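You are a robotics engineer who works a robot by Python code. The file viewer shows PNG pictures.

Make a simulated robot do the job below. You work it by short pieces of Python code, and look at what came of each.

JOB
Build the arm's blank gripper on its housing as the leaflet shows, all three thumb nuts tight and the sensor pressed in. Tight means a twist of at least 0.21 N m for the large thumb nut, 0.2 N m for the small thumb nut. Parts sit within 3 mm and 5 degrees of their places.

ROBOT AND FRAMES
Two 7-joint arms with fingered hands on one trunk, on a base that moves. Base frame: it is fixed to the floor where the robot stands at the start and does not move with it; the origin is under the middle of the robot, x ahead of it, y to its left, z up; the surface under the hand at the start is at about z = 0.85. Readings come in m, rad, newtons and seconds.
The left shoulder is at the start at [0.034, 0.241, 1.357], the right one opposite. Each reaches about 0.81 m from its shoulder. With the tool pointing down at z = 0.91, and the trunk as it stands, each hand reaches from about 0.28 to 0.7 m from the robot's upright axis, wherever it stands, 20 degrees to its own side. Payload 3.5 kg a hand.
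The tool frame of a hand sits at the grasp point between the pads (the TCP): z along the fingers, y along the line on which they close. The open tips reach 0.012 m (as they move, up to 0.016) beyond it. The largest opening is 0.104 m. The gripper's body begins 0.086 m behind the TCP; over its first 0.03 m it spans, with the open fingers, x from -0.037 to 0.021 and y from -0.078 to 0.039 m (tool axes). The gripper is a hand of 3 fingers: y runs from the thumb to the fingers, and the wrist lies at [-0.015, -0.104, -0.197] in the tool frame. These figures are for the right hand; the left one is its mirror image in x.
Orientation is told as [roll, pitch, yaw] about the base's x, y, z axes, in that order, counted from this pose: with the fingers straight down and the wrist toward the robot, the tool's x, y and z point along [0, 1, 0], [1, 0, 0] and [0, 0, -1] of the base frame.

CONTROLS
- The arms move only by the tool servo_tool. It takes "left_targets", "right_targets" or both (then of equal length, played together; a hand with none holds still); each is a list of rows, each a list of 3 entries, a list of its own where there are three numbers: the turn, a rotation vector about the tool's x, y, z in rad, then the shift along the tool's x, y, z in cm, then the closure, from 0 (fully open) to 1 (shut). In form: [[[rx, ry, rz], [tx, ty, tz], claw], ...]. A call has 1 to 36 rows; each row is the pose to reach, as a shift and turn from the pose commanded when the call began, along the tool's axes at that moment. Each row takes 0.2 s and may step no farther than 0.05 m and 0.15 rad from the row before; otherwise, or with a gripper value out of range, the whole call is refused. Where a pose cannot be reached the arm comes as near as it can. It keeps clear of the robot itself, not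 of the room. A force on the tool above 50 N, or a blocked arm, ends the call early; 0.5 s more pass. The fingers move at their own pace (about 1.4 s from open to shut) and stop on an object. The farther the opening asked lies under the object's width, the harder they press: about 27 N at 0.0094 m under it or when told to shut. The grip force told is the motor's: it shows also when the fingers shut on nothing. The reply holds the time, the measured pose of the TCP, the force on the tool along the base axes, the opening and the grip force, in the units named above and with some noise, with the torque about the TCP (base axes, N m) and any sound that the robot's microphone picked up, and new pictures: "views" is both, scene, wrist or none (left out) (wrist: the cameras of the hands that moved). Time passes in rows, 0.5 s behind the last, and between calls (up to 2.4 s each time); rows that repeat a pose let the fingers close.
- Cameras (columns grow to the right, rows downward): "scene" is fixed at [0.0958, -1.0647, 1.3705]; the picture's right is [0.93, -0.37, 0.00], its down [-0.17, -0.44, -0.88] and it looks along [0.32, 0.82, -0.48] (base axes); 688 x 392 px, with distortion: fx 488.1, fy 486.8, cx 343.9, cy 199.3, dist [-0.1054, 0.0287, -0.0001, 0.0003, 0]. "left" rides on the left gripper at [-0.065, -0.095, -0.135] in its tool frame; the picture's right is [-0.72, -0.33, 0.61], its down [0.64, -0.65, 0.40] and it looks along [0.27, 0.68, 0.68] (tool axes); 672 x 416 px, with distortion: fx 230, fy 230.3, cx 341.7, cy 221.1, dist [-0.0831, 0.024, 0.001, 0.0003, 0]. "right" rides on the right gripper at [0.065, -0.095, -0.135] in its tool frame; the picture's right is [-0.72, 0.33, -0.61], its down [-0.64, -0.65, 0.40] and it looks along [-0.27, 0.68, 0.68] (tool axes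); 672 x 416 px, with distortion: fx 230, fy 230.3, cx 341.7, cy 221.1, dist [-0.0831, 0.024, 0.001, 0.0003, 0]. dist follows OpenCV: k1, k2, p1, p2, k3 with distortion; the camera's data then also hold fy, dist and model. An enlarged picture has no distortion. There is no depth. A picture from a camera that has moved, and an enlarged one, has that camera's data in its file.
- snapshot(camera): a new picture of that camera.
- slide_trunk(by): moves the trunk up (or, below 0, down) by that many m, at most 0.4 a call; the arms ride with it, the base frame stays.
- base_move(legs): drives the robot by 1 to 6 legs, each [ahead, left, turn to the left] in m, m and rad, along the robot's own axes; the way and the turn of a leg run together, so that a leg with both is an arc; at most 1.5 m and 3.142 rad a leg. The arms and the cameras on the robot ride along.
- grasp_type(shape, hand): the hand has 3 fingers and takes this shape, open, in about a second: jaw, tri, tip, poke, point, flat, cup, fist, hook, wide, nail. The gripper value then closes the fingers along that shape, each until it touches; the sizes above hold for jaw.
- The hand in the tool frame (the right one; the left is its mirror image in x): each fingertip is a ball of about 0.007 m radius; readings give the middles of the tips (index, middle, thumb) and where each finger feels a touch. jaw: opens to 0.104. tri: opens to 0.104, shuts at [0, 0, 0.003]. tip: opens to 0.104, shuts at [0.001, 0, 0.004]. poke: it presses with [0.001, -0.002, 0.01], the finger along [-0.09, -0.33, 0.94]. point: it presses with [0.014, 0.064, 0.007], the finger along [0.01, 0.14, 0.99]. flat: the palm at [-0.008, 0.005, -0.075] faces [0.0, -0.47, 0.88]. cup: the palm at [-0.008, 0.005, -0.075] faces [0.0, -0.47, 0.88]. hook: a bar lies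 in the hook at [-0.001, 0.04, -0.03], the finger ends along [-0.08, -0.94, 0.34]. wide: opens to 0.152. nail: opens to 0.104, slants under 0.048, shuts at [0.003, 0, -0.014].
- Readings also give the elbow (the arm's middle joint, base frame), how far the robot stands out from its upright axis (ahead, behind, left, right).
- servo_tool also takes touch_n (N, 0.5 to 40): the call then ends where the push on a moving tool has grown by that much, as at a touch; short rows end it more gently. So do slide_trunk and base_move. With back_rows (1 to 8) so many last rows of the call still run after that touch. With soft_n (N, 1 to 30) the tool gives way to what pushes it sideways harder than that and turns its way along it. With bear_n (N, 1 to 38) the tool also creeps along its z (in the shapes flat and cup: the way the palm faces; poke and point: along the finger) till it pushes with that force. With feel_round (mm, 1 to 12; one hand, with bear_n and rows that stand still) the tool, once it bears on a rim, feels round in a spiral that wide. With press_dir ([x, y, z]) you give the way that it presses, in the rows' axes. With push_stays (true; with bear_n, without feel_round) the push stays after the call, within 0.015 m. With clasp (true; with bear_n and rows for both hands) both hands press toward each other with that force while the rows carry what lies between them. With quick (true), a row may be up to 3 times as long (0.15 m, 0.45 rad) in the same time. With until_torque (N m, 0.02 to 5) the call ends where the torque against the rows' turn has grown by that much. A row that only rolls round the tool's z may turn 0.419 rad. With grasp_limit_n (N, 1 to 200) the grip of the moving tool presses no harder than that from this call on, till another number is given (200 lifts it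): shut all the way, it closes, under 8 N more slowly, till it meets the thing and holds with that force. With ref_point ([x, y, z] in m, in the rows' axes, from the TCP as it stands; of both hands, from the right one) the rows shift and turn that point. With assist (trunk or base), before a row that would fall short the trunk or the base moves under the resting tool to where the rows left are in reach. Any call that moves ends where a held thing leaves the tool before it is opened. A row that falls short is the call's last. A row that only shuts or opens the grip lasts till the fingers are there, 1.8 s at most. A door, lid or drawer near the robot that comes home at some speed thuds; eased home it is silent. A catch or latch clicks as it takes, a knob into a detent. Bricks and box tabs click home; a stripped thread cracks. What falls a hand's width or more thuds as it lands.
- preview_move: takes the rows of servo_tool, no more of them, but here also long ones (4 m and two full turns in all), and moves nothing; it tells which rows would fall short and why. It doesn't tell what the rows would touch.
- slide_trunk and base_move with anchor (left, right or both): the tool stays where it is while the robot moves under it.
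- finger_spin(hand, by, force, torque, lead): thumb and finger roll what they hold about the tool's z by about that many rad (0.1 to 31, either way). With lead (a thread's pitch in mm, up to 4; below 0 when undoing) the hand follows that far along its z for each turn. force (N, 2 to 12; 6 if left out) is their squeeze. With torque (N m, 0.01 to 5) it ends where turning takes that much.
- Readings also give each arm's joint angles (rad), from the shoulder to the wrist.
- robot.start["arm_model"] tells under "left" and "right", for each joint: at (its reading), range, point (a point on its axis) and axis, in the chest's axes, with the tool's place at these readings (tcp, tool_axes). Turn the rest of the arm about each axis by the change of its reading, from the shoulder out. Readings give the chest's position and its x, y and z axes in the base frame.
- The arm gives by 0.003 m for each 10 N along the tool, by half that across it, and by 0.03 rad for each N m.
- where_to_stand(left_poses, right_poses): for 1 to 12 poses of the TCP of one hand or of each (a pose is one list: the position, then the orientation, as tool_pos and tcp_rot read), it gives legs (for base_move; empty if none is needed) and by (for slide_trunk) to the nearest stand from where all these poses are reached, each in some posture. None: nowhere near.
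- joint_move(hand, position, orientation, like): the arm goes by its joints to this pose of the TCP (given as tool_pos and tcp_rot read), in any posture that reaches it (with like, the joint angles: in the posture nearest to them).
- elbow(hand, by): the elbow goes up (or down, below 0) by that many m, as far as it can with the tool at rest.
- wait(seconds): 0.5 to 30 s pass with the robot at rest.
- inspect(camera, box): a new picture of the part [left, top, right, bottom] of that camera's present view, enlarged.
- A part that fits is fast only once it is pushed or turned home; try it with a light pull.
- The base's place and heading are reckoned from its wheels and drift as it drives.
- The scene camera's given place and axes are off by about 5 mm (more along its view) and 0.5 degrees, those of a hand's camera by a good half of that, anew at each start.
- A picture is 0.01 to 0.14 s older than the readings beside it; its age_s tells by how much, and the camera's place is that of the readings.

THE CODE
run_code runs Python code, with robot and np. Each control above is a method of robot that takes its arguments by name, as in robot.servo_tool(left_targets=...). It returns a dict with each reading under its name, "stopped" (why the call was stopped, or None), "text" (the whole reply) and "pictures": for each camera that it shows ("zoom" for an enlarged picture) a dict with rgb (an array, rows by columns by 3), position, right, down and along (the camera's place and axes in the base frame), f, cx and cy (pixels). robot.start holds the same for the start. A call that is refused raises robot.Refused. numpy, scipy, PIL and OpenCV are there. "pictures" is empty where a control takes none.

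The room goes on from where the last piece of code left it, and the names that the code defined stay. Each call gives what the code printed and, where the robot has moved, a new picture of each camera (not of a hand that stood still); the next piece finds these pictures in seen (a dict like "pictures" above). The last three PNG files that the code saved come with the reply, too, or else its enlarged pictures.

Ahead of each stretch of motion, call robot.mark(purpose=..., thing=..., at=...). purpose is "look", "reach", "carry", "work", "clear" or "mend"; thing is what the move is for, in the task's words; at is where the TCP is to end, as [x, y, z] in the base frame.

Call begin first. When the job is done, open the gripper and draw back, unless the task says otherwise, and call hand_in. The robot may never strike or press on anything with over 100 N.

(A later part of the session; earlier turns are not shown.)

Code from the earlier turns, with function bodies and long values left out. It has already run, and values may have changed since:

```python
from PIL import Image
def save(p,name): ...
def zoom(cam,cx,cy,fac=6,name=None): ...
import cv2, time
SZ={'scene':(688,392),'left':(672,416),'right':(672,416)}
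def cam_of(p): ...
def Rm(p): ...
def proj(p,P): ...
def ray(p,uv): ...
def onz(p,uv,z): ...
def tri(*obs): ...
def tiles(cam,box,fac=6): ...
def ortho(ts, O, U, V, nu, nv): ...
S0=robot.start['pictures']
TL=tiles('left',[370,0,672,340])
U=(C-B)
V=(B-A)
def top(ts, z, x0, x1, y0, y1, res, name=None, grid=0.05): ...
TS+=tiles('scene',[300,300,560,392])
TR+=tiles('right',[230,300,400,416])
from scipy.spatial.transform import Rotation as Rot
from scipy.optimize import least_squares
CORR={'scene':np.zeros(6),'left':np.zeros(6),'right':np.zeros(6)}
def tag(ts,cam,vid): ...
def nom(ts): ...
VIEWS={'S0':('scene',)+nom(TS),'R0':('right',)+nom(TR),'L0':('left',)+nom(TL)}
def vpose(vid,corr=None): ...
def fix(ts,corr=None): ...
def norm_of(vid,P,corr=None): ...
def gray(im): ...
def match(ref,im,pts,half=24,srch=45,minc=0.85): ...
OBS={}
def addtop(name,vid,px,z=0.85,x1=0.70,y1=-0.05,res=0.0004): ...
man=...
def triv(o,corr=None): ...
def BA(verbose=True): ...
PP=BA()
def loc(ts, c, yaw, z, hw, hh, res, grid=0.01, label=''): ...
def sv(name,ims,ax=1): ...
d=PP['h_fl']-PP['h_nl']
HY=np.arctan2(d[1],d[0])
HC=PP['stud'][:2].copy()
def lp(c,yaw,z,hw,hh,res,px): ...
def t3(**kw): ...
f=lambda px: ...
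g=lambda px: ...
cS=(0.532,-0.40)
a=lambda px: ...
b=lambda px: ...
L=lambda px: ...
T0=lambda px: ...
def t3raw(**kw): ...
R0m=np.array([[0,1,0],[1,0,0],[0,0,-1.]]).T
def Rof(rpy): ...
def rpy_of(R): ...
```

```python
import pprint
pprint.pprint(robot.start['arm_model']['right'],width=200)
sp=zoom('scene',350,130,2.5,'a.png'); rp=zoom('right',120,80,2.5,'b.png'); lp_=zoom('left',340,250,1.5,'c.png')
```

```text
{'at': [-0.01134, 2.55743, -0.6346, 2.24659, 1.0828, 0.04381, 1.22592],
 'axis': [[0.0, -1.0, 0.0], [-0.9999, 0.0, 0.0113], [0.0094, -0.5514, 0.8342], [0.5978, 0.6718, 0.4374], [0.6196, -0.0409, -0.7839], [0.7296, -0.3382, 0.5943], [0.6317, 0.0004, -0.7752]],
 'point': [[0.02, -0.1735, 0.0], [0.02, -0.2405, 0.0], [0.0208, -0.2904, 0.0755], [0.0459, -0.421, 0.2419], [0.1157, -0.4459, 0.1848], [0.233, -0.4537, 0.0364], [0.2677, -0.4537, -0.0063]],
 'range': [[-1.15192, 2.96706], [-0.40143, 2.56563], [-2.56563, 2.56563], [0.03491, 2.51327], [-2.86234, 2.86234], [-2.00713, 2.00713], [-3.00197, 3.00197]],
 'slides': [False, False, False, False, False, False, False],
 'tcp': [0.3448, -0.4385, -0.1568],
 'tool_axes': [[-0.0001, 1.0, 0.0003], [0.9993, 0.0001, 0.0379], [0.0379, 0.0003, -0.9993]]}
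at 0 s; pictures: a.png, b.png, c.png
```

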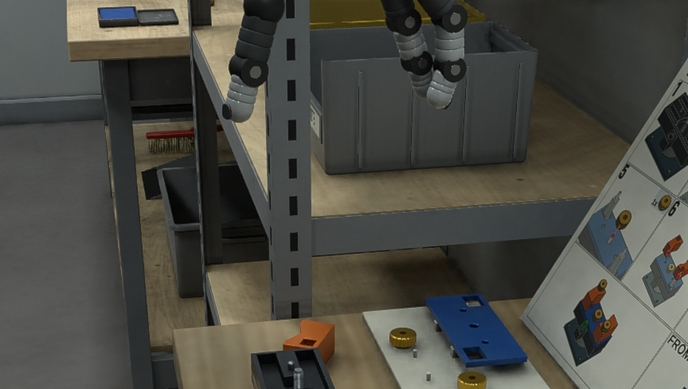

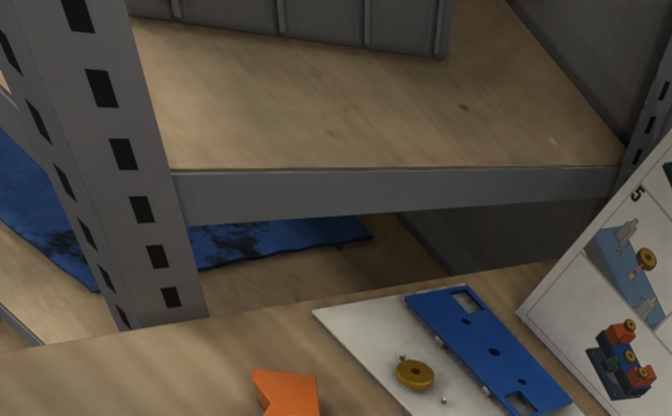

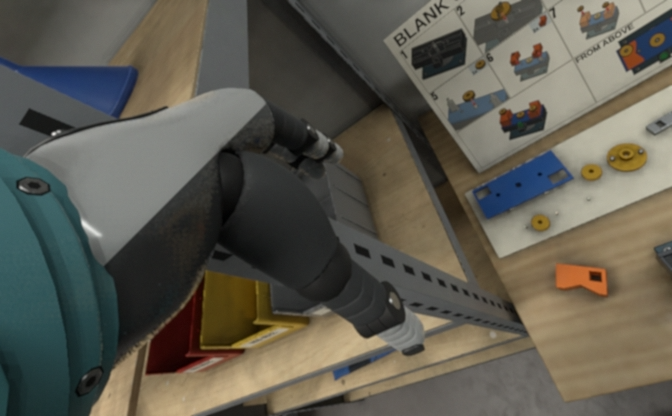

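```python
tag([sp],'scene','S0');tag([rp],'right','R0')
spf,rpf=fix([sp])[0],fix([rp])[0]
print(tri((spf,(311,217)),(rpf,(172,170))))
X,_=tri((spf,(311,217)),(rpf,(172,170)))
print('upright left edge',onz(spf,(268,222),X[2]), 'front edge far',onz(spf,(195,30),X[2]), 'side edge',onz(spf,(590,197),X[2]))
print('table corner',onz(spf,(174,329),0.849))
AM=robot.start['arm_model']
def fk(q,side='right',full=False):
    m=AM[side]; R=np.eye(3); t=np.zeros(3); pts=[]
    for qi,at,ax,pt in zip(q,m['at'],m['axis'],m['point']):
        ax=np.array(ax)/np.linalg.norm(ax); pt=np.array(pt)
        pts.append(R@pt+t)
        Ri=Rot.from_rotvec(ax*(qi-at)).as_matrix(); t=t+R@(pt-Ri@pt); R=R@Ri
    P=R@np.array(m['tcp'])+t; Rt=R@np.array(m['tool_axes']).T
    return (P,Rt,np.array(pts)) if full else (P,Rt)
RNG=np.array(AM['right']['range'])
def ik(pos,R,chest,Rc,q0,side='right',w=0.02):
    pc=Rc.T@(np.array(pos)-chest); Rr=Rc.T@R; rg=np.array(AM[side]['range']); mid=rg.mean(1); hr=(rg[:,1]-rg[:,0])/2
    def res(q):
        P,Rt=fk(q,side); return np.concatenate([(P-pc)*100,Rot.from_matrix(Rt@Rr.T).as_rotvec()*20,w*(q-q0),0.1*((q-mid)/hr)**7])
    s=least_squares(res,np.clip(q0,rg[:,0]+0.01,rg[:,1]-0.01),bounds=(rg[:,0],rg[:,1]))
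    return s.x,np.linalg.norm(s.fun[:3])*10,np.linalg.norm(s.fun[3:6])/20
Rc0=np.array(robot.start['chest axes']).T; ch0=np.array(robot.start['chest position'])
q0=np.array(AM['right']['at'])
P,Rt,pts=fk(q0,full=True); print(Rc0@P+ch0, (pts@Rc0.T+ch0).round(3))
P,Rt,pts=fk(np.array(AM['left']['at']),'left',full=True); print((pts@Rc0.T+ch0).round(3))
for dz in (-0.1,-0.2,-0.28):
    print('dz',dz)
    for nm,pos,yaws in [('cam',(0.547,-0.3015,0.868),(-25,)),('house',(0.3837,-0.282,0.90),(-100,-10,80)),('S1',(0.552,-0.415,0.89),(-95,-5,85)),('cover',(0.602,-0.169,0.868),(-10,)),('nutL',(0.535,-0.478,0.865),(-40,-10)),('jawB',(0.41,-0.63,0.865),(-110,-20,70)),('jawA',(0.45,-0.14,0.865),(-40,50))]:
        for y in yaws:
            q=q0.copy()
            for s_ in np.linspace(0.2,1,5):
                q,e1,e2=ik(np.array([0.35,-0.44,1.19+dz])*(1-s_)+s_*np.array(pos),Rof([0,0,np.radians(y)*s_]),ch0+[0,0,dz],Rc0,q)
            print(nm,y,q.round(2),round(e1,1),round(e2,3),(Rc0@fk(q,full=True)[2][3]+ch0+[0,0,dz]).round(2))
```

```text
(array([ 0.49421973, -0.02351966,  0.94439987]), [0.0010402815478354754, 0.0010402815478355038])
upright left edge [ 0.44885267 -0.02144991  0.94439987] front edge far [0.61940891 0.83652623 0.94439987] side edge [ 0.78100975 -0.07782202  0.94439987]
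table corner [ 0.34611973 -0.02760342  0.849     ]
[ 0.35258456 -0.4379      1.18867288] [[ 0.034 -0.173  1.358]
 [ 0.034 -0.24   1.358]
 [ 0.038 -0.29   1.433]
 [ 0.069 -0.42   1.598]
 [ 0.137 -0.445  1.539]
 [ 0.248 -0.453  1.386]
 [ 0.281 -0.453  1.342]]
[[ 0.034  0.174  1.358]
 [ 0.034  0.241  1.358]
 [ 0.124  0.24   1.357]
 [ 0.335  0.213  1.367]
 [ 0.359  0.131  1.406]
 [ 0.349 -0.04   1.487]
 [ 0.382 -0.04   1.443]]
dz -0.1
cam -25 [-1.15  2.57  0.36  1.72  0.71 -0.57  2.21] 44.7 0.092 [ 0.28 -0.4   1.33]
house -100 [-1.15  2.57  0.58  1.99  1.51 -1.26  3.  ] 27.0 0.136 [ 0.29 -0.39  1.33]
house -10 [ 0.31  1.06 -0.73  2.28  0.34 -1.34  1.19] 0.0 0.0 [ 0.1  -0.49  1.11]
house 80 [-1.07  2.34  0.22  1.78  0.11  0.45  1.06] 0.0 0.0 [ 0.24 -0.45  1.33]
S1 -95 [-1.15  2.57  0.37  1.46  1.54 -0.94  2.47] 51.1 0.201 [ 0.28 -0.4   1.33]
S1 -5 [-1.15  2.57  0.07  1.45 -0.19 -0.14  2.83] 11.0 0.008 [ 0.28 -0.4   1.33]
S1 85 [-1.15  2.57  0.01  1.19  0.48  0.8   0.79] 58.0 0.244 [ 0.28 -0.4   1.33]
cover -10 [-1.15  2.57  0.55  1.75  0.68 -0.49  2.02] 108.3 0.196 [ 0.29 -0.39  1.33]
nutL -40 [-1.15  2.57  0.03  1.49  0.78 -0.36  2.39] 30.0 0.03 [ 0.28 -0.4   1.33]
nutL -10 [-1.15  2.47  0.01  1.44 -0.38 -0.17  3.  ] 28.5 0.021 [ 0.26 -0.43  1.32]
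jawB -110 [ 0.84  1.05 -1.03  1.08  0.71 -1.52  1.99] 0.0 0.0 [ 0.17 -0.49  1.15]
jawB -20 [ 0.24  1.39 -0.65  1.29  1.3  -0.46  0.32] 0.0 0.0 [ 0.07 -0.53  1.19]
jawB 70 [-1.15  2.05  0.    1.01  0.21  0.92  0.77] 52.9 0.244 [ 0.17 -0.51  1.28]
jawA -40 [-1.15  2.57  0.61  2.1   0.85 -0.91  2.49] 84.1 0.297 [ 0.29 -0.39  1.33]
jawA 50 [-1.15  2.57  0.43  1.95 -0.22 -0.19  2.05] 52.1 0.029 [ 0.28 -0.39  1.33]
dz -0.2
cam -25 [-1.12  2.49  0.62  1.71  1.01 -0.84  1.82] 0.0 0.0 [ 0.27 -0.41  1.24]
house -100 [-1.1   2.57  0.81  1.99  1.63 -1.61  3.  ] 0.2 0.002 [ 0.28 -0.39  1.25]
house -10 [-0.75  2.2   0.37  2.44  0.67 -0.98  1.92] 0.0 0.0 [ 0.18 -0.48  1.27]
house 80 [-0.74  2.17  0.28  1.91 -0.44  0.62  1.66] 0.0 0.0 [ 0.18 -0.48  1.26]
S1 -95 [-1.15  2.57  0.61  1.3   1.58 -1.3   2.28] 14.1 0.072 [ 0.29 -0.39  1.23]
S1 -5 [-0.94  2.31  0.33  1.54  1.43 -0.34  0.94] 0.0 0.0 [ 0.22 -0.46  1.25]
S1 85 [-1.15  2.57  0.06  0.9   0.35  1.16  1.  ] 24.2 0.128 [ 0.28 -0.4   1.23]
cover -10 [-1.15  2.57  0.75  1.69  0.97 -0.66  1.69] 49.5 0.148 [ 0.29 -0.39  1.24]
nutL -40 [-1.    2.34  0.31  1.52  1.17 -0.63  1.71] 0.0 0.0 [ 0.23 -0.45  1.24]
nutL -10 [-0.95  2.27  0.2   1.47  1.5  -0.22  0.89] 0.0 0.0 [ 0.22 -0.47  1.24]
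jawB -110 [ 1.34  1.22 -1.53  1.28  0.96 -1.63  2.03] 0.0 0.0 [ 0.16 -0.51  1.12]
jawB -20 [-0.61  2.15 -0.43  1.47  0.62  0.1   1.78] 0.0 0.0 [ 0.15 -0.5   1.26]
jawB 70 [-1.15  2.11  0.    0.73  0.21  1.3   0.89] 24.2 0.132 [ 0.19 -0.5   1.19]
jawA -40 [-1.15  2.57  0.87  2.12  1.04 -1.22  2.35] 39.2 0.187 [ 0.29 -0.39  1.24]
jawA 50 [-1.11  2.5   0.66  1.95  1.15 -0.27  0.71] 0.0 0.0 [ 0.27 -0.41  1.24]
dz -0.28
cam -25 [-0.97  2.42  0.72  1.76  1.19 -0.97  1.61] 0.0 0.0 [ 0.25 -0.43  1.19]
house -100 [-0.94  2.51  0.9   2.01  1.76 -1.76  2.91] 0.0 0.0 [ 0.26 -0.4   1.21]
house -10 [-0.48  2.1   0.45  2.46  1.06 -1.06  1.61] 0.0 0.0 [ 0.14 -0.49  1.21]
house 80 [-0.52  2.11  0.32  1.93 -0.54  0.82  1.88] 0.0 0.0 [ 0.14 -0.49  1.2 ]
S1 -95 [-1.15  2.57  0.84  1.16  1.53 -1.58  2.12] 0.0 0.0 [ 0.29 -0.39  1.16]
S1 -5 [-0.67  2.57 -0.04  1.55 -0.37  0.2   3.  ] 3.6 0.046 [ 0.22 -0.41  1.25]
S1 85 [-1.15  2.57  0.17  0.65  0.24  1.44  1.16] 12.1 0.068 [ 0.28 -0.4   1.15]
cover -10 [-1.15  2.57  0.97  1.62  1.17 -0.88  1.44] 21.9 0.091 [ 0.29 -0.38  1.16]
nutL -40 [-0.81  2.25  0.39  1.57  1.31 -0.81  1.45] 0.0 0.0 [ 0.2  -0.47  1.19]
nutL -10 [-0.71  2.56 -0.18  1.52 -0.02  0.15  2.71] 0.0 0.0 [ 0.22 -0.41  1.24]
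jawB -110 [-0.77  2.18  0.21  1.34  1.57 -1.32  2.08] 0.0 0.0 [ 0.18 -0.48  1.18]
jawB -20 [-0.39  2.29 -0.58  1.53  0.2   0.22  2.27] 0.0 0.0 [ 0.13 -0.48  1.24]
jawB 70 [-1.15  2.15  0.    0.48  0.22  1.58  0.99] 14.1 0.078 [ 0.2  -0.49  1.11]
jawA -40 [-1.15  2.57  1.12  2.11  1.19 -1.48  2.23] 20.2 0.109 [ 0.29 -0.38  1.17]
jawA 50 [-0.95  2.41  0.76  2.01  1.61 -0.43  0.33] 0.0 0.0 [ 0.24 -0.43  1.19]
at 0 s; pictures: none, as the robot has not moved
```

```python
poses=[('cam',(0.547,-0.3015,0.868),(-25,)),('house',(0.3837,-0.282,0.90),(-100,-10,80)),('S1',(0.552,-0.415,0.89),(-95,-5,85)),('cover',(0.602,-0.169,0.868),(-10,)),('nutA',(0.536,-0.153,0.862),(-10,)),('nutL',(0.535,-0.478,0.865),(-40,-10)),('sens',(0.4856,-0.5036,0.885),(-100,-10)),('jawB',(0.41,-0.63,0.865),(-110,-20,70)),('jawA',(0.45,-0.14,0.865),(-40,50))]
qn=np.array([1.1,0.9,-1.2,1.6,0.5,-1.3,1.0])
for dz in (-0.15,-0.22,-0.3):
    print('dz',dz)
    for nm,pos,yaws in poses:
        for y in yaws:
            q,e1,e2=ik(pos,Rof([0,0,np.radians(y)]),ch0+[0,0,dz],Rc0,qn)
            print(nm,y,q.round(2),round(e1,1),round(e2,3),(Rc0@fk(q,full=True)[2][3]+ch0+[0,0,dz]).round(2))
```

```text
dz -0.15
cam -25 [ 1.02  0.82 -1.2   1.65  0.56 -1.31  1.3 ] 0.0 0.0 [ 0.23 -0.44  1.09]
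house -100 [ 1.57  0.72 -1.91  1.94  1.32 -1.89  3.  ] 0.0 0.0 [ 0.28 -0.42  1.19]
house -10 [ 0.92  1.24 -1.27  2.38  0.52 -1.33  1.41] 0.0 0.0 [ 0.13 -0.52  1.13]
house 80 [ 0.67  1.18 -0.79  1.86  1.76 -1.14 -0.96] 0.0 0.0 [ 0.13 -0.51  1.11]
S1 -95 [ 1.48  0.63 -1.77  1.05  1.06 -1.62  2.16] 0.0 0.0 [ 0.29 -0.39  1.17]
S1 -5 [ 1.01  1.07 -1.12  1.48  0.97 -0.9   0.59] 0.0 0.0 [ 0.18 -0.49  1.12]
S1 85 [ 1.33  0.57 -1.07  0.2   1.79 -1.56 -1.92] 10.6 0.059 [ 0.3  -0.38  1.15]
cover -10 [ 1.1   0.46 -1.23  1.35  0.55 -1.23  1.09] 0.0 0.0 [ 0.29 -0.35  1.08]
nutA -10 [ 1.06  0.56 -1.3   1.67  0.49 -1.36  1.28] 0.0 0.0 [ 0.27 -0.38  1.07]
nutL -40 [ 0.96  1.05 -1.12  1.45  0.67 -1.13  1.23] 0.0 0.0 [ 0.18 -0.49  1.11]
nutL -10 [ 0.95  1.14 -1.13  1.39  1.02 -0.78  0.55] 0.0 0.0 [ 0.16 -0.5   1.13]
sens -100 [ 1.44  0.94 -1.73  1.29  1.01 -1.62  2.19] 0.0 0.0 [ 0.23 -0.47  1.17]
sens -10 [ 0.95  1.35 -1.2   1.57  1.08 -0.72  0.58] 0.0 0.0 [ 0.11 -0.53  1.16]
jawB -110 [ 1.15  1.17 -1.41  1.2   0.9  -1.54  2.05] 0.0 0.0 [ 0.17 -0.51  1.15]
jawB -20 [ 0.9   1.54 -1.34  1.4   1.39 -0.47  0.38] 0.0 0.0 [ 0.07 -0.54  1.19]
jawB 70 [ 1.15  1.   -1.09  0.2   1.99 -1.57 -2.12] 18.7 0.105 [ 0.21 -0.48  1.14]
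jawA -40 [ 1.47  0.44 -1.9   1.88  0.81 -1.65  2.27] 0.0 0.0 [ 0.31 -0.34  1.16]
jawA 50 [ 1.01  0.85 -1.29  1.88  1.05 -0.87  0.15] 0.0 0.0 [ 0.22 -0.45  1.09]
dz -0.22
cam -25 [ 1.21  0.88 -1.26  1.73  0.7  -1.41  1.29] 0.0 0.0 [ 0.23 -0.45  1.06]
house -100 [ 2.01  0.64 -2.22  2.01  1.62 -1.72  2.99] 0.0 0.0 [ 0.28 -0.4   1.22]
house -10 [ 1.16  1.28 -1.26  2.45  0.77 -1.44  1.36] 0.0 0.0 [ 0.14 -0.52  1.1 ]
house 80 [ 0.82  1.22 -0.76  1.93  1.83 -1.26 -0.86] 0.0 0.0 [ 0.13 -0.52  1.07]
S1 -95 [ 1.7   0.65 -1.94  1.14  1.22 -1.67  2.15] 0.0 0.0 [ 0.29 -0.4   1.15]
S1 -5 [ 1.11  1.11 -1.05  1.56  1.04 -1.06  0.54] 0.0 0.0 [ 0.18 -0.5   1.08]
S1 85 [ 1.47  0.58 -1.11  0.2   1.78 -1.69 -1.85] 6.2 0.034 [ 0.3  -0.38  1.11]
cover -10 [ 1.25  0.5  -1.24  1.44  0.67 -1.35  1.08] 0.0 0.0 [ 0.3  -0.36  1.05]
nutA -10 [ 1.27  0.61 -1.38  1.76  0.67 -1.44  1.33] 0.0 0.0 [ 0.28 -0.39  1.06]
nutL -40 [ 1.09  1.11 -1.1   1.54  0.76 -1.27  1.17] 0.0 0.0 [ 0.18 -0.5   1.07]
nutL -10 [ 1.05  1.2  -1.06  1.49  1.08 -0.95  0.51] 0.0 0.0 [ 0.15 -0.51  1.08]
sens -100 [ 1.71  0.97 -1.93  1.38  1.14 -1.68  2.17] 0.0 0.0 [ 0.23 -0.47  1.15]
sens -10 [ 1.06  1.41 -1.12  1.65  1.18 -0.9   0.51] 0.0 0.0 [ 0.1  -0.53  1.11]
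jawB -110 [ 1.5   1.24 -1.68  1.3   1.01 -1.64  2.03] 0.0 0.0 [ 0.16 -0.52  1.12]
jawB -20 [ 1.07  1.63 -1.32  1.49  1.42 -0.66  0.33] 0.0 0.0 [ 0.05 -0.54  1.14]
jawB 70 [ 1.3   1.02 -0.88  0.2   1.68 -1.73 -2.04] 13.3 0.074 [ 0.21 -0.48  1.1 ]
jawA -40 [ 1.72  0.44 -1.95  1.97  1.03 -1.64  2.29] 0.0 0.0 [ 0.32 -0.34  1.16]
jawA 50 [ 1.09  0.87 -1.18  1.97  1.16 -1.04  0.17] 0.0 0.0 [ 0.23 -0.45  1.04]
dz -0.3
cam -25 [ 1.49  0.91 -1.39  1.76  0.9  -1.48  1.28] 0.0 0.0 [ 0.24 -0.46  1.04]
house -100 [ 2.3   0.6  -2.29  2.01  1.82 -1.74  2.87] 0.0 0.0 [ 0.25 -0.39  1.21]
house -10 [ 1.57  1.29 -1.35  2.45  1.08 -1.54  1.32] 0.0 0.0 [ 0.14 -0.52  1.06]
house 80 [ 1.06  1.23 -0.78  1.93  1.94 -1.41 -0.74] 0.0 0.0 [ 0.15 -0.52  1.01]
S1 -95 [ 1.92  0.64 -2.06  1.15  1.36 -1.73  2.08] 0.0 0.0 [ 0.28 -0.4   1.12]
S1 -5 [ 1.27  1.11 -1.    1.57  1.12 -1.26  0.49] 0.0 0.0 [ 0.19 -0.5   1.02]
S1 85 [ 1.64  0.59 -1.34  0.2   1.96 -1.78 -1.78] 5.7 0.031 [ 0.3  -0.38  1.07]
cover -10 [ 1.46  0.53 -1.32  1.47  0.85 -1.43  1.09] 0.0 0.0 [ 0.31 -0.37  1.02]
nutA -10 [ 1.54  0.63 -1.48  1.8   0.9  -1.48  1.35] 0.0 0.0 [ 0.29 -0.39  1.04]
nutL -40 [ 1.31  1.14 -1.16  1.58  0.88 -1.41  1.1 ] 0.0 0.0 [ 0.18 -0.5   1.03]
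nutL -10 [ 1.18  1.22 -0.98  1.52  1.14 -1.15  0.46] 0.0 0.0 [ 0.16 -0.51  1.02]
sens -100 [ 1.99  0.95 -2.08  1.39  1.27 -1.76  2.1 ] 0.0 0.0 [ 0.22 -0.47  1.12]
sens -10 [ 1.18  1.41 -1.01  1.66  1.26 -1.13  0.44] 0.0 0.0 [ 0.11 -0.53  1.04]
jawB -110 [ 1.9   1.25 -1.95  1.34  1.09 -1.75  1.96] 0.0 0.0 [ 0.15 -0.52  1.08]
jawB -20 [ 0.12  1.13  0.47  1.53  1.   -1.42  0.08] 0.0 0.0 [ 0.07 -0.52  0.94]
jawB 70 [ 1.56  1.04 -1.13  0.2   1.76 -1.85 -1.97] 11.6 0.062 [ 0.21 -0.49  1.06]
jawA -40 [ 1.98  0.44 -1.97  2.    1.26 -1.62  2.24] 0.0 0.0 [ 0.3  -0.34  1.15]
jawA 50 [ 1.22  0.85 -1.07  2.01  1.3  -1.22  0.2 ] 0.0 0.0 [ 0.24 -0.45  0.99]
at 0 s; pictures: none, as the robot has not moved
```

```python
qL=np.array(AM['left']['at']); q=qL.copy()
for dz in np.linspace(0,-0.15,6):
    q,e1,e2=ik(robot.start['left_tool_pos'],Rof([0,0,0]),ch0+[0,0,dz],Rc0,q,'left'); print(round(dz,2),q.round(2),round(e1,1),(Rc0@fk(q,'left',True)[2][3]+ch0+[0,0,dz]).round(3))
dz=-0.13; ch=ch0+[0,0,dz]
for tgt in [(0.50,-0.32,1.0)]:
    q1,e1,e2=ik(tgt,Rof([0,0,np.radians(7)]),ch,Rc0,qn); print(q1.round(2))
    for s_ in np.linspace(0,1,9):
        P,Rt,pts=fk(q0*(1-s_)+q1*s_,full=True); print((Rc0@P+ch).round(3),np.degrees(rpy_of(Rc0@Rt)).round(0),(Rc0@pts[3]+ch).round(2))
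for nm,pos,y in [('house',(0.3837,-0.282,0.90),-68),('house up',(0.3837,-0.282,0.97),-68),('cover',(0.602,-0.169,0.868),-10),('postR',(0.358,-0.338,0.96),-10),('postR',(0.358,-0.338,1.0),-10),('sock',(0.3436,-0.2746,0.95),-10),('sock',(0.3436,-0.2746,0.95),-55)]:
    q,e1,e2=ik(pos,Rof([0,0,np.radians(y)]),ch,Rc0,qn); print(nm,q.round(2),round(e1,1))
a1=zoom('left',330,270,3,'a.png'); a2=zoom('left',110,190,3,'b.png')
tag([a1,a2],'left','L0')
from PIL import ImageDraw
for p,nm in ((a1,'a.png'),(a2,'b.png')):
    pf=fix([p])[0]; im=Image.fromarray(p['rgb']); d=ImageDraw.Draw(im)
    for xy,c in (((0.494,-0.0235),'red'),((0.449,-0.0155),'yellow'),((0.457,0.029),'cyan')):
        uv=proj(pf,[[xy[0],xy[1],z] for z in np.linspace(0.85,1.45,30)]); d.line([tuple(u) for u in uv],fill=c)
    im.save(nm)
```

```text
0.0 [ 2.05  0.08 -1.63  1.62  1.36 -1.51  1.55] 0.0 [0.309 0.236 1.485]
-0.03 [ 2.19  0.07 -1.71  1.57  1.51 -1.43  1.51] 0.0 [0.289 0.233 1.492]
-0.06 [ 2.27  0.06 -1.71  1.51  1.59 -1.43  1.45] 0.0 [0.276 0.23  1.48 ]
-0.09 [ 2.32  0.04 -1.7   1.43  1.66 -1.45  1.38] 0.0 [0.265 0.226 1.463]
-0.12 [ 2.37  0.02 -1.69  1.34  1.71 -1.48  1.3 ] 0.0 [0.255 0.22  1.443]
-0.15 [ 2.41 -0.   -1.69  1.24  1.76 -1.51  1.22] 0.0 [0.246 0.212 1.422]
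[ 1.13  1.16 -1.09  1.92  1.04 -1.14  0.65]
[ 0.353 -0.438  1.059] [0. 0. 0.] [ 0.07 -0.42  1.47]
[ 0.36  -0.47   1.055] [ 0. -4. -5.] [ 0.04 -0.46  1.44]
[ 0.369 -0.489  1.042] [ 1. -6. -9.] [ 0.02 -0.49  1.39]
[ 0.381 -0.493  1.023] [  3.  -7. -11.] [ 0.01 -0.52  1.34]
[ 0.399 -0.481  1.003] [  4.  -6. -12.] [ 0.02 -0.54  1.29]
[ 0.423 -0.455  0.988] [  5.  -4. -10.] [ 0.04 -0.54  1.25]
[ 0.45  -0.417  0.981] [ 5. -3. -6.] [ 0.08 -0.54  1.21]
[ 0.477 -0.371  0.984] [ 3. -1.  0.] [ 0.12 -0.53  1.18]
[ 0.5  -0.32  1.  ] [-0. -0.  7.] [ 0.17 -0.51  1.17]
house [ 1.57  0.8  -2.01  2.15  0.95 -1.76  2.62] 0.0
house up [ 1.87  0.8  -2.1   2.23  1.17 -1.75  2.62] 0.0
cover [ 1.07  0.44 -1.23  1.31  0.52 -1.18  1.09] 0.0
postR [ 0.99  1.53 -1.26  2.46  0.68 -1.17  1.31] 0.0
postR [ 1.09  1.56 -1.19  2.49  0.85 -1.24  1.24] 0.0
sock [ 0.26  1.04 -0.44  2.51  0.55 -1.63  1.11] 8.4
sock [ 1.76  0.89 -2.1   2.44  0.95 -1.77  2.56] 0.0
at 0 s; pictures: a.png, b.png
```

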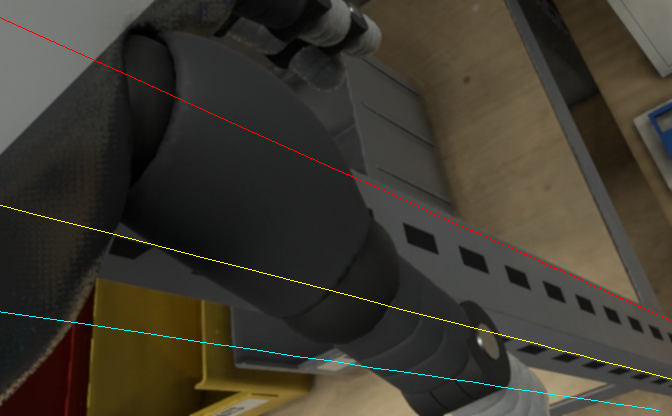

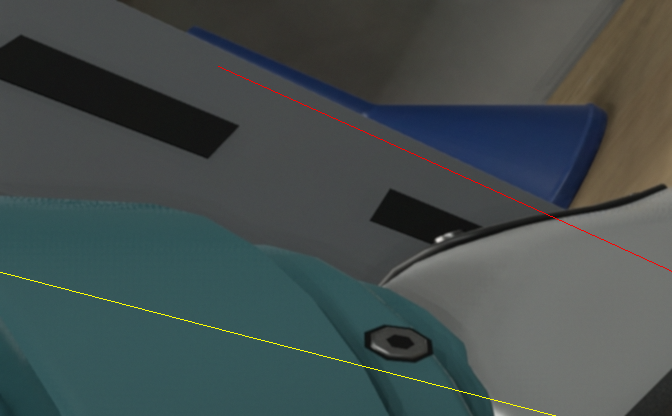

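```python
LOG=[]
def brief(r,side='right'):
    LOG.append(r)
    print('t',r.get('t'),'stop',r.get('stopped'),'| pos',r[side+'_tool_pos'],'rot',np.degrees(r[side+'_tcp_rot']).round(2),'F',r[side+'_force'],'M',r[side+'_moment'],'gap',r[side+'_finger_gap'],'gf',r[side+'_gripper_force'])
robot.mark(purpose='reach',thing='cam disc (leaflet step 2)',at=[0.547,-0.3015,0.871])
r=robot.slide_trunk(by=-0.13,anchor='left'); print(r['text']); LOG.append(r)
```

```text
t: 2.5
left_tool_pos: [0.4523, -0.0553, 1.2898]
left_tcp_rot: [0.0, 0.002, -0.001]
left_force: [0.1, -0.6, -0.4]
left_moment: [0.02, -0.01, 0.0]
left_finger_gap: 0.1035
left_gripper_force: 0.0
left_shape: jaw
left_fingertips: [[-0.0061, 0.0581, 0.0025], [0.0106, 0.0587, 0.0041], [0.0001, -0.0588, 0.0024]]
left_joint angles: [2.025, -0.054, -1.061, 1.41, 1.15, -2.011, 1.29]
left_elbow: [0.3377, 0.1981, 1.343]
right_tool_pos: [0.3524, -0.4384, 1.0594]
right_tcp_rot: [0.0, 0.001, 0.0]
right_force: [-0.7, 0.9, 0.6]
right_moment: [0.03, -0.01, 0.01]
right_finger_gap: 0.1037
right_gripper_force: 0.1
right_shape: jaw
right_fingertips: [[0.0065, 0.0578, 0.0027], [-0.0104, 0.0592, 0.0042], [-0.0001, -0.0588, 0.0024]]
right_joint angles: [0.157, 2.553, -0.721, 2.316, 1.108, 0.03, 1.138]
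right_elbow: [0.0678, -0.4227, 1.47]
trunk travel left (down, up): [-0.322, 0.432]
robot x, y, heading: [0.001, -0.0011, 0.004]
stands out: [0.529, 0.24, 0.301, 0.511]
chest position: [0.0396, 0.0, 1.2306]
chest axes: [[0.9941, 0.0, -0.1084], [0.0, 1.0, 0.0001], [0.1084, -0.0001, 0.9941]]
at 3 s; pictures: scene, right
```

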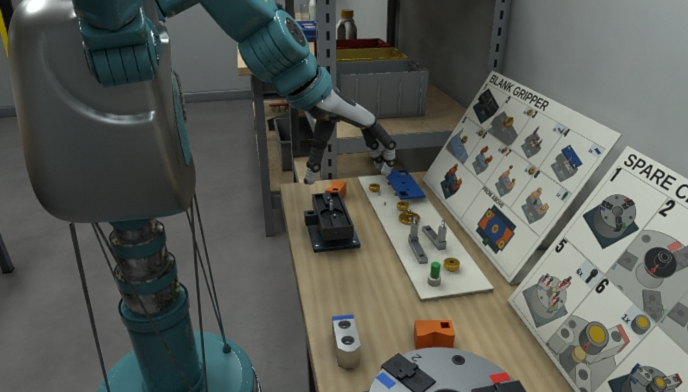

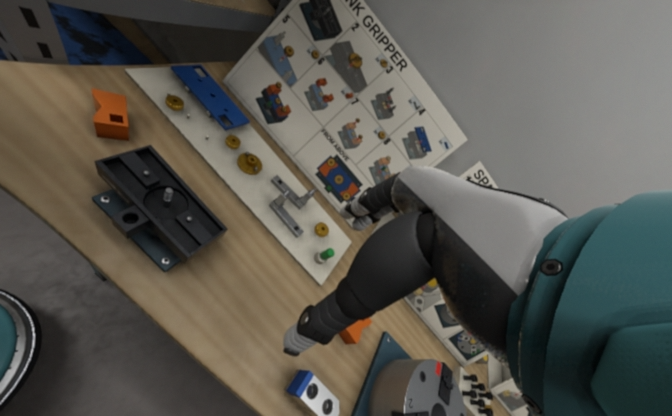

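```python
TILES={'S0':TS,'R0':TR,'L0':TL}
def cur_view(cam='right'):
    r=robot.snapshot(camera=cam); return r['pictures'][cam],r
def cover_pts(cam,vid,P,fac,snap):
    W,H=SZ[cam]; tag([snap],cam,vid); uv=proj(snap,P)
    c=(np.atleast_2d(P)-snap['position'])@Rm(snap).T
    uv=uv[(c[:,2]>0)&(np.hypot(c[:,0],c[:,1])<1.9*c[:,2])&(uv[:,0]>0)&(uv[:,0]<W)&(uv[:,1]>0)&(uv[:,1]<H)]
    if len(uv)==0: return []
    m=8; box=[max(uv[:,0].min()-m,0),max(uv[:,1].min()-m,0),min(uv[:,0].max()+m,W),min(uv[:,1].max()+m,H)]
    return tag(tiles(cam,box,fac),cam,vid)
def newview(vid,cam='right'):
    snap,r=cur_view(cam); VIEWS[vid]=(cam,np.array(snap['position'],float),Rm(snap)); tag([snap],cam,vid); return snap
# leaflet plane from the adjusted points
def leafplane():
    X=np.array([PP[k] for k in PP if k[0]=='L' and k[1:].isdigit()]); c=X.mean(0); u,s,vt=np.linalg.svd(X-c); return c,vt[2],X
def add_leaf(vid,ts):
    c,nn,X=leafplane(); u=U-nn*(U@nn); u/=np.linalg.norm(u); v=np.cross(nn,u); v*=np.sign(v@V)
    res=0.00025; O=c-u*0.24-v*0.18; N=(1920,1440)
    ref=ortho(fix(TS),O,u*res,v*res,*N); im=ortho(fix(ts),O,u*res,v*res,*N)
    ks=[k for k in OBS if k[0]=='L' and k[1:].isdigit()]
    pos,R=vpose('S0'); P=[]
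    for k in ks:
        d=R.T@np.append(OBS[k]['S0'],1); X=pos+d*((c-pos)@nn)/(d@nn); P.append(((X-O)@u/res,(X-O)@v/res))
    P=np.array(P); Pi=P.round(); m=match(ref,im,Pi,srch=20,minc=0.88)
    for i,X_,Y_,cc in m:
        OBS[ks[i]][vid]=norm_of(vid,O+u*res*(X_+P[i,0]-Pi[i,0])+v*res*(Y_+P[i,1]-Pi[i,1]))[0]
    if m: 
        e=np.array([(X_-Pi[i,0],Y_-Pi[i,1]) for i,X_,Y_,cc in m])*res*1000; print(vid,'leaf matches',len(m),'offset mm',e.mean(0).round(2),e.std(0).round(2))
def add_flat(vid,ts,keys,refv='R0',half=0.005,minc=0.8):
    res=0.000125;h=int(half/res)
    for k in keys:
        pos,R=vpose(refv); z=PP[k][2]; d=R.T@np.append(OBS[k][refv],1); X=pos+d*(z-pos[2])/d[2]
        n_=2*(h+30)+1; O=X+np.array([1,1,0])*(h+30)*res; Uu=np.array([0,-res,0]);Vv=np.array([-res,0,0])
        ref=ortho(fix(TILES[refv]),O,Uu,Vv,n_,n_); im=ortho(fix(ts),O,Uu,Vv,n_,n_)
        m=match(ref,im,[(h+30,h+30)],half=h,srch=28,minc=minc)
        if m:
            _,X_,Y_,cc=m[0]; OBS[k][vid]=norm_of(vid,O+Uu*X_+Vv*Y_)[0]; print(k,np.round([(X_-h-30)*res*1000,(Y_-h-30)*res*1000,cc],2),end='; ')
    print()
# more housing points for the adjustment
for nm,(pr,ps) in {'h_fl':((82,205),(81,1086-881)),'h_fr':((1199,213),(1200,1094-881)),'h_nl':((78,665),(75,1545-881)),'h_nr':((1196,672),(1197,1552-881)),'ribL':((448,375),(450,1253-881)),'ribR':((829,378),(826,1260-881))}.items():
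    OBS.setdefault(nm,{}); OBS[nm]['R0']=norm_of('R0',g(pr))[0]; OBS[nm]['S0']=norm_of('S0',g(ps))[0]; PP[nm]=triv(OBS[nm])
snap=newview('R1')
T1=cover_pts('right','R1',np.array([PP[k] for k in PP]),4,snap); TILES['R1']=T1; print(len(T1))
add_leaf('R1',T1)
FL=['cov_c','cov_l','cov_r','nutA','nutB','nutL','camhub','sock','jawA_h','jawA_c1','h_fl','h_fr','h_nr','h_nl','ribR']
add_flat('R1',T1,FL,half=0.006)
PP=BA()
for k in man: print(k,PP[k].round(4))
ch=np.array(r['chest position']); Rc=np.array(r['chest axes']).T; qcur=np.array(r['right_joint angles'])
for nm,pos,y in [('pre',(0.53,-0.305,0.93),7),('house',(0.3837,-0.282,0.90),-68),('house up',(0.3837,-0.282,0.97),-68),('house',(0.3837,-0.282,0.91),-10),('house',(0.3837,-0.282,0.97),-10),('cover',(0.602,-0.169,0.868),-10),('postR',(0.358,-0.338,0.93),-10),('postR',(0.358,-0.338,0.98),-10),('postL',(0.409,-0.232,0.98),-10),('sock',(0.3436,-0.2746,0.95),-10),('sock',(0.3436,-0.2746,0.95),-55),('sock',(0.3436,-0.2746,0.95),30),('jawB',(0.41,-0.63,0.865),-20),('jawB',(0.41,-0.63,0.865),-110)]:
    q,e1,e2=ik(pos,Rof([0,0,np.radians(y)]),ch,Rc,qn); print(nm,y,q.round(2),round(e1,1),robot.where_to_stand(right_poses=[list(pos)+[0,0,float(np.radians(y))]])['text'].replace('\n',' '))
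```

```text
9
R1 leaf matches 166 offset mm [-0.44 -0.51] [0.12 0.16]
cov_c [-0.7  -0.92  0.98]; cov_l [-0.66 -0.95  0.97]; cov_r [-0.62 -0.45  0.93]; nutA [-0.64 -0.86  0.99]; nutB [-0.49 -0.69  1.  ]; nutL [-0.43 -0.64  0.99]; camhub [-0.4  -0.64  0.96]; jawA_h [-0.4  -0.64  0.99]; h_fl [-0.42 -0.58  0.98]; h_fr [-0.36 -0.52  0.98]; h_nr [-0.2  -0.48  0.89]; ribR [-0.27 -0.45  0.94]; 
rms 0.2487623472153948 med 0.06363293911643342
scene [-0.681 -0.084 -0.059] [ 4.37  2.5  11.98]
left [-0.112  0.176 -0.025] [-1.5   0.71 -4.17]
right [-0.018 -0.169 -0.093] [0.48 0.78 1.2 ]
cov_c [ 0.6022 -0.1678  0.8743]
cov_l [ 0.6085 -0.1337  0.8745]
cov_r [ 0.5959 -0.2023  0.8741]
nutA [ 0.5363 -0.1515  0.8713]
nutB [ 0.5557 -0.2538  0.871 ]
nutL [ 0.5358 -0.4761  0.8705]
camhub [ 0.5473 -0.2997  0.8749]
stud [ 0.3842 -0.2804  0.9254]
sock [ 0.3444 -0.2731  0.9026]
jawA_c1 [ 0.4759 -0.128   0.8797]
jawA_h [ 0.4402 -0.1531  0.88  ]
h_fl [ 0.4251 -0.2167  0.907 ]
h_nl [ 0.3698 -0.2066  0.9072]
pre 7 [ 1.08  1.09 -1.14  1.86  0.87 -1.02  0.72] 0.0 legs: [] by: 0.0
house -68 [ 1.63  0.82 -2.03  2.24  0.94 -1.79  2.69] 0.0 legs: [] by: 0.0
house up -68 [ 1.95  0.82 -2.12  2.33  1.18 -1.77  2.69] 0.0 legs: [] by: 0.0
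house -10 [ 0.9   1.28 -1.27  2.45  0.44 -1.34  1.46] 0.0 legs: [] by: 0.0
house -10 [ 0.56  1.19 -0.63  2.51  0.65 -1.56  1.23] 2.8 legs: [] by: 0.1
cover -10 [ 1.1   0.5  -1.23  1.45  0.49 -1.24  1.15] 0.0 legs: [] by: -0.1
postR -10 [ 0.95  1.57 -1.32  2.5   0.5  -1.11  1.42] 0.0 legs: [] by: 0.0
postR -10 [ 0.3   1.66 -0.46  2.51  0.79 -1.1   1.32] 7.8 legs: [] by: 0.1
postL -10 [ 1.41  1.09 -1.5   2.46  0.72 -1.54  1.55] 0.0 legs: [] by: 0.0
sock -10 [ 0.24  0.98 -0.32  2.51  0.58 -1.68  1.03] 22.3 legs: [] by: 0.1
sock -55 [ 1.82  0.89 -2.11  2.51  0.96 -1.82  2.62] 2.2 legs: [] by: 0.1
sock 30 [ 1.    1.59 -1.28  2.5   0.9  -0.77  0.62] 0.0 legs: [] by: 0.0
jawB -20 [ 0.9   1.58 -1.39  1.44  1.35 -0.36  0.45] 0.0 legs: [] by: -0.1
jawB -110 [ 1.08  1.22 -1.31  1.29  0.88 -1.52  2.1 ] 0.0 legs: [] by: -0.1
at 3 s; pictures: scene, 123_zoom.png, 124_zoom.png, 125_zoom.png
```

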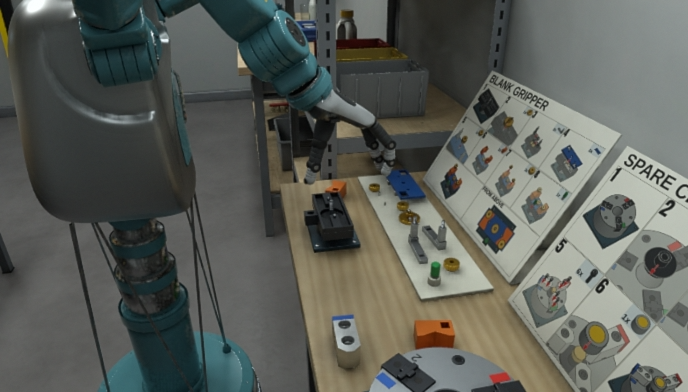

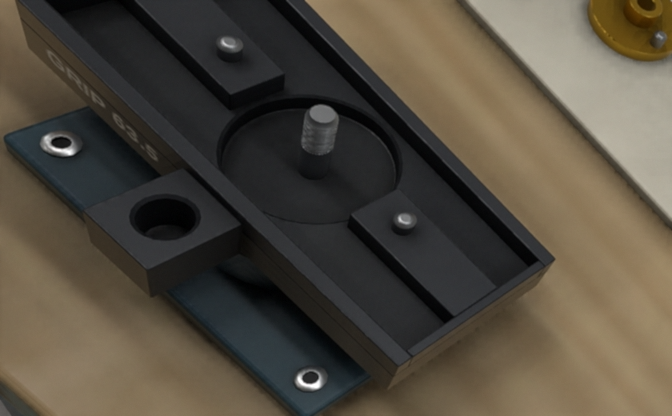

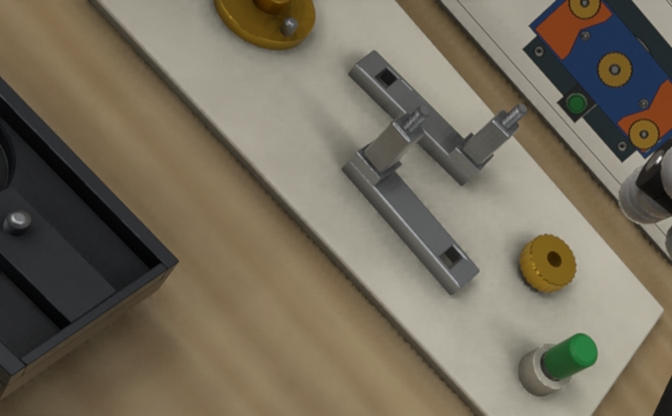

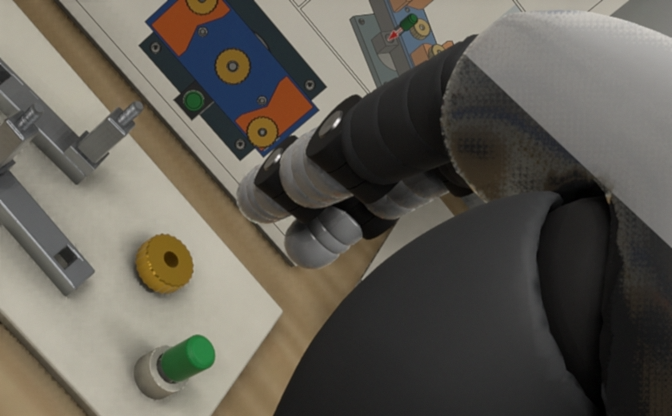

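```python
tgt=[0.540,-0.302,0.98]; yaw=np.radians(7)
q1,e1,e2=ik(tgt,Rof([0,0,yaw]),ch,Rc,qn); print(q1.round(2))
zs=[]
for s_ in np.linspace(0,1,21):
    P,Rt,pts=fk(qcur*(1-s_)+q1*s_,full=True); zs.append(Rc@P+ch)
zs=np.array(zs); print('lowest',zs[zs[:,2].argmin()].round(3))
assert zs[:,2].min()>0.955
r=robot.joint_move(hand='right',position=tgt,orientation=[0,0,float(yaw)],like=[float(x) for x in q1]); brief(r); print(r['right_joint angles'],r['chest position'])
r=robot.grasp_type(shape='tip',hand='right'); print(r['text'])
```

```text
[ 1.17  1.07 -1.09  1.86  0.96 -1.14  0.67]
lowest [ 0.496 -0.384  0.964]
t 5.7 stop None | pos [0.5395, -0.3014, 0.9803] rot [0.06 0.   6.99] F [0.2, -0.9, 0.3] M [0.0, -0.02, -0.03] gap 0.1037 gf 0.1
[1.129, 1.058, -1.023, 1.866, 0.96, -1.166, 0.654] [0.0389, -0.0003, 1.2276]
t: 6.6
left_tool_pos: [0.4534, -0.0553, 1.2886]
left_tcp_rot: [0.0, 0.002, 0.001]
left_force: [0.1, -1.2, 0.6]
left_moment: [-0.01, -0.02, 0.0]
left_finger_gap: 0.1035
left_gripper_force: 0.0
left_shape: jaw
left_fingertips: [[-0.0061, 0.0581, 0.0025], [0.0106, 0.0587, 0.0041], [0.0001, -0.0588, 0.0024]]
left_joint angles: [2.032, -0.056, -1.058, 1.403, 1.152, -2.014, 1.286]
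left_elbow: [0.337, 0.1989, 1.3432]
right_tool_pos: [0.5392, -0.3016, 0.9803]
right_tcp_rot: [0.002, -0.001, 0.12]
right_force: [-0.8, -0.1, -0.4]
right_moment: [0.03, -0.02, 0.02]
right_finger_gap: 0.1031
right_gripper_force: 0.1
right_shape: tip
right_fingertips: [[0.0009, 0.0575, 0.0027], [-0.0082, -0.0031, -0.042], [-0.0001, -0.0588, 0.0024]]
right_joint angles: [1.127, 1.061, -1.021, 1.868, 0.96, -1.164, 0.656]
right_elbow: [0.2115, -0.492, 1.1454]
trunk travel left (down, up): [-0.322, 0.432]
robot x, y, heading: [0.001, -0.0011, 0.004]
stands out: [0.607, 0.24, 0.301, 0.566]
chest position: [0.0389, -0.0003, 1.2276]
chest axes: [[0.9938, 0.0, -0.1108], [0.0, 1.0, 0.0], [0.1108, 0.0, 0.9938]]
at 7 s; pictures: scene, right
```

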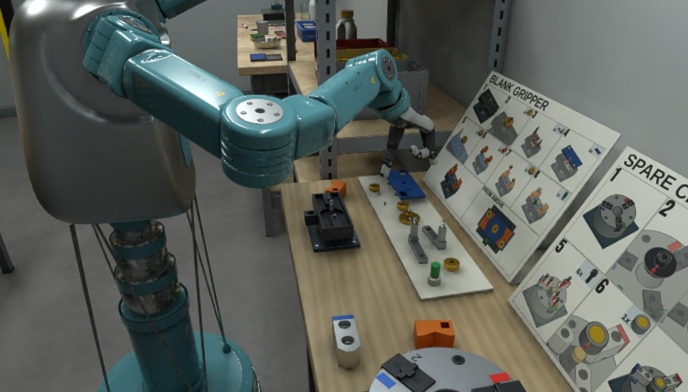

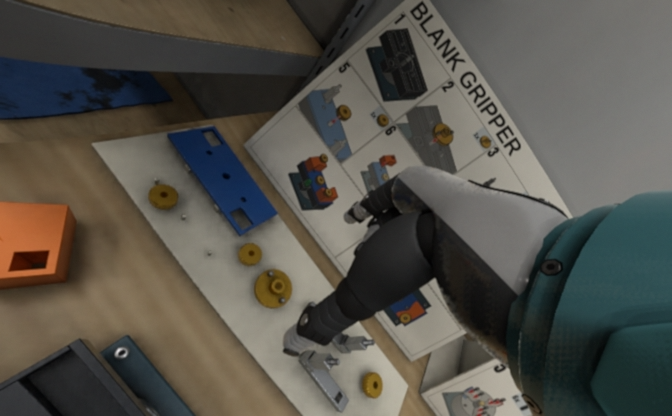

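```python
VERR={}
def vpose(vid,corr=None,verr=None):
    cam,pos,R=VIEWS[vid]; c=(corr or CORR)[cam]
    pos,R=pos+R.T@c[3:6], Rot.from_rotvec(c[:3]).as_matrix()@R
    e=(VERR if verr is None else verr).get(vid)
    if e is not None: pos=pos+e[3:]; R=R@Rot.from_rotvec(e[:3]).as_matrix().T
    return pos,R
KNOWN=[]  # (vid, normalised xy, known base point, sigma)
HORIZ=[('cov_l','cov_r',0.0003),('nutA','nutB',0.0002),('h_fl','h_nl',0.0003),('h_fl','h_fr',0.0003),('h_fr','h_nr',0.0003),('camhub','nutB',None)]
def BA(sp=0.0004,sr=0.0008):
    names=[k for k,o in OBS.items() if len(o)>=2]; idx={k:i for i,k in enumerate(names)}
    vids=[v for v in VIEWS if v!='S0' and any(v in OBS[k] for k in names)]
    per={v:(np.array([idx[k] for k in names if v in OBS[k]]),np.array([np.append(OBS[k][v],1) for k in names if v in OBS[k]])) for v in vids+['S0']}
    sig=np.array([0.0005 if (k[0]=='L' and k[1:].isdigit()) else 0.0002 for k in names])
    def res(x):
        corr={'scene':x[:6],'left':x[6:12],'right':x[12:18]}; verr={v:x[18+6*i:24+6*i] for i,v in enumerate(vids)}
        A_=np.zeros((len(names),3,3));b=np.zeros((len(names),3));keep=[]
        for v,(ii,xy) in per.items():
            pos,R=vpose(v,corr,verr); d=xy@R; d/=np.linalg.norm(d,axis=1,keepdims=True); M=np.eye(3)-d[:,:,None]*d[:,None,:]
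            A_[ii]+=M; b[ii]+=M@pos; keep.append((ii,M,pos))
        X=np.linalg.solve(A_,b[...,None])[...,0]
        r=[(np.einsum('nij,nj->ni',M,X[ii]-pos)/sig[ii,None]).ravel() for ii,M,pos in keep]
        r.append([(X[idx[a]][2]-X[idx[b_]][2])/s for a,b_,s in HORIZ if s])
        for v,xy,P,s in KNOWN:
            pos,R=vpose(v,corr,{}); d=R.T@np.append(xy,1); d/=np.linalg.norm(d); w=P-pos; r.append((w-d*(w@d))/s)
        r=np.concatenate(r); r=np.sign(r)*np.sqrt(2*(np.sqrt(1+r*r)-1)+1e-18)
        pr=[x[:3]/0.006,x[3:6]/np.array([0.004,0.004,0.007]),x[6:9]/0.0035,x[9:12]/0.002,x[12:15]/0.0035,x[15:18]/0.002]
        for v in vids: pr+=[verr[v][:3]/sr,verr[v][3:]/sp]
        res.X=X; res.n=len(r)
        return np.concatenate([r]+pr)
    x0=np.concatenate([CORR['scene'],CORR['left'],CORR['right']]+[VERR.get(v,np.zeros(6)) for v in vids])
    s=least_squares(res,x0,x_scale=0.003,diff_step=None)
    CORR['scene'],CORR['left'],CORR['right']=s.x[:6],s.x[6:12],s.x[12:18]
    for i,v in enumerate(vids): VERR[v]=s.x[18+6*i:24+6*i]
    r=res(s.x); sd=np.sqrt(np.diag(np.linalg.inv(s.jac.T@s.jac))); print('rms %.3f'%np.sqrt(np.mean(r[:res.n]**2)))
    for j,c in enumerate(('scene','left','right')): print(c,np.round(np.degrees(CORR[c][:3]),3),np.round(CORR[c][3:]*1000,2),'sd',np.round(sd[6*j+3:6*j+6]*1000,2))
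    for v in vids: print(' ',v,np.round(VERR[v][:3]*1000,2),np.round(VERR[v][3:]*1000,2))
    return {k:res.X[i] for k,i in idx.items()}
snap=newview('R2')
T2=cover_pts('right','R2',np.array([PP[k] for k in PP]),3,snap); TILES['R2']=T2; print(len(T2))
add_leaf('R2',T2)
add_flat('R2',T2,['cov_c','cov_l','cov_r','nutA','nutB','nutL','camhub','jawA_h','h_fl'],half=0.006,refv='R1')
PP=BA()
for k in man: print(k,PP[k].round(4))
def tips_world(r):
    R=Rof(r['right_tcp_rot']); return np.array(r['right_tool_pos'])+np.array(r['right_fingertips'])@R.T
def circ(p,im,C,rad,col):
    d=C-p['position']; dist=np.linalg.norm(d); d/=dist; u=np.cross(d,[0,0,1.]); u/=np.linalg.norm(u); v=np.cross(d,u)
    t=np.linspace(0,2*np.pi,40); uv=proj(p,C+rad*(np.outer(np.cos(t),u)+np.outer(np.sin(t),v)))
    for q in uv[::2]: cv2.circle(im,(int(round(q[0])),int(round(q[1]))),1,col,-1)
def zoom_at(cam,P,fac=6,vid=None,snap=None):
    if snap is None: snap=S0['scene'] if cam=='scene' else cur_view(cam)[0]
    uv=proj(snap,P)[0]; p=zoom(cam,uv[0],uv[1],fac)
    if cam=='scene': vid='S0'
    if vid is None: vid='tmp'; VIEWS[vid]=(cam,np.array(p['position'],float),Rm(p))
    tag([p],cam,vid); return p
def bright(im,g=0.7): return (255*(im/255.)**g).astype(np.uint8).copy()
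W_=tips_world(r); ims=[]
for C in (W_[0],W_[2]):
    p=fix([zoom_at('right',C,6,snap=snap)])[0]; im=bright(p['rgb']); circ(p,im,C,0.007,(255,0,0)); ims.append(im)
sv('a.png',ims); ims=[]
for C in (W_[0],W_[2]):
    p=fix([zoom_at('scene',C,6)])[0]; im=bright(p['rgb']); circ(p,im,C,0.007,(255,0,0)); ims.append(im)
sv('b.png',ims)
```

```text
12
R2 leaf matches 101 offset mm [1.29 2.4 ] [0.54 0.53]
cov_c [1.43 0.96 0.97]; cov_l [1.77 0.96 0.95]; cov_r [1.08 0.88 0.94]; nutA [1.41 0.34 0.98]; nutB [0.43 0.73 0.99]; nutL [-1.8   1.42  1.  ]; camhub [-0.14  0.55  0.9 ]; h_fl [ 0.74 -0.88  0.9 ]; 
rms 0.185
scene [-0.393 -0.161 -0.211] [3.64 1.5  7.87] sd [2.   1.74 2.13]
left [-0.148 -0.134 -0.015] [-2.01  1.17 -1.48] sd [1.38 1.43 1.38]
right [ 0.28  -0.183  0.072] [0.71 0.88 1.81] sd [1.4  1.39 1.38]
  R0 [ 0.76 -0.43 -0.52] [ 0.24 -0.18 -0.18]
  L0 [-0.11 -0.01 -0.14] [-0.04  0.07  0.07]
  R1 [-0.32  0.76 -1.  ] [-0.14 -0.14 -0.13]
  R2 [-0.64 -0.31  1.33] [-0.09  0.25  0.26]
cov_c [ 0.6033 -0.1694  0.8695]
cov_l [ 0.6096 -0.1352  0.8696]
cov_r [ 0.5968 -0.204   0.8695]
nutA [ 0.537  -0.1529  0.8667]
nutB [ 0.5563 -0.2557  0.8667]
nutL [ 0.5357 -0.4791  0.8672]
camhub [ 0.5478 -0.3018  0.8708]
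stud [ 0.3841 -0.2819  0.922 ]
sock [ 0.3441 -0.2745  0.8992]
jawA_c1 [ 0.4764 -0.1291  0.8751]
jawA_h [ 0.4405 -0.1542  0.8758]
h_fl [ 0.4253 -0.218   0.9032]
h_nl [ 0.3698 -0.2077  0.9034]
at 7 s; pictures: a.png, b.png
```

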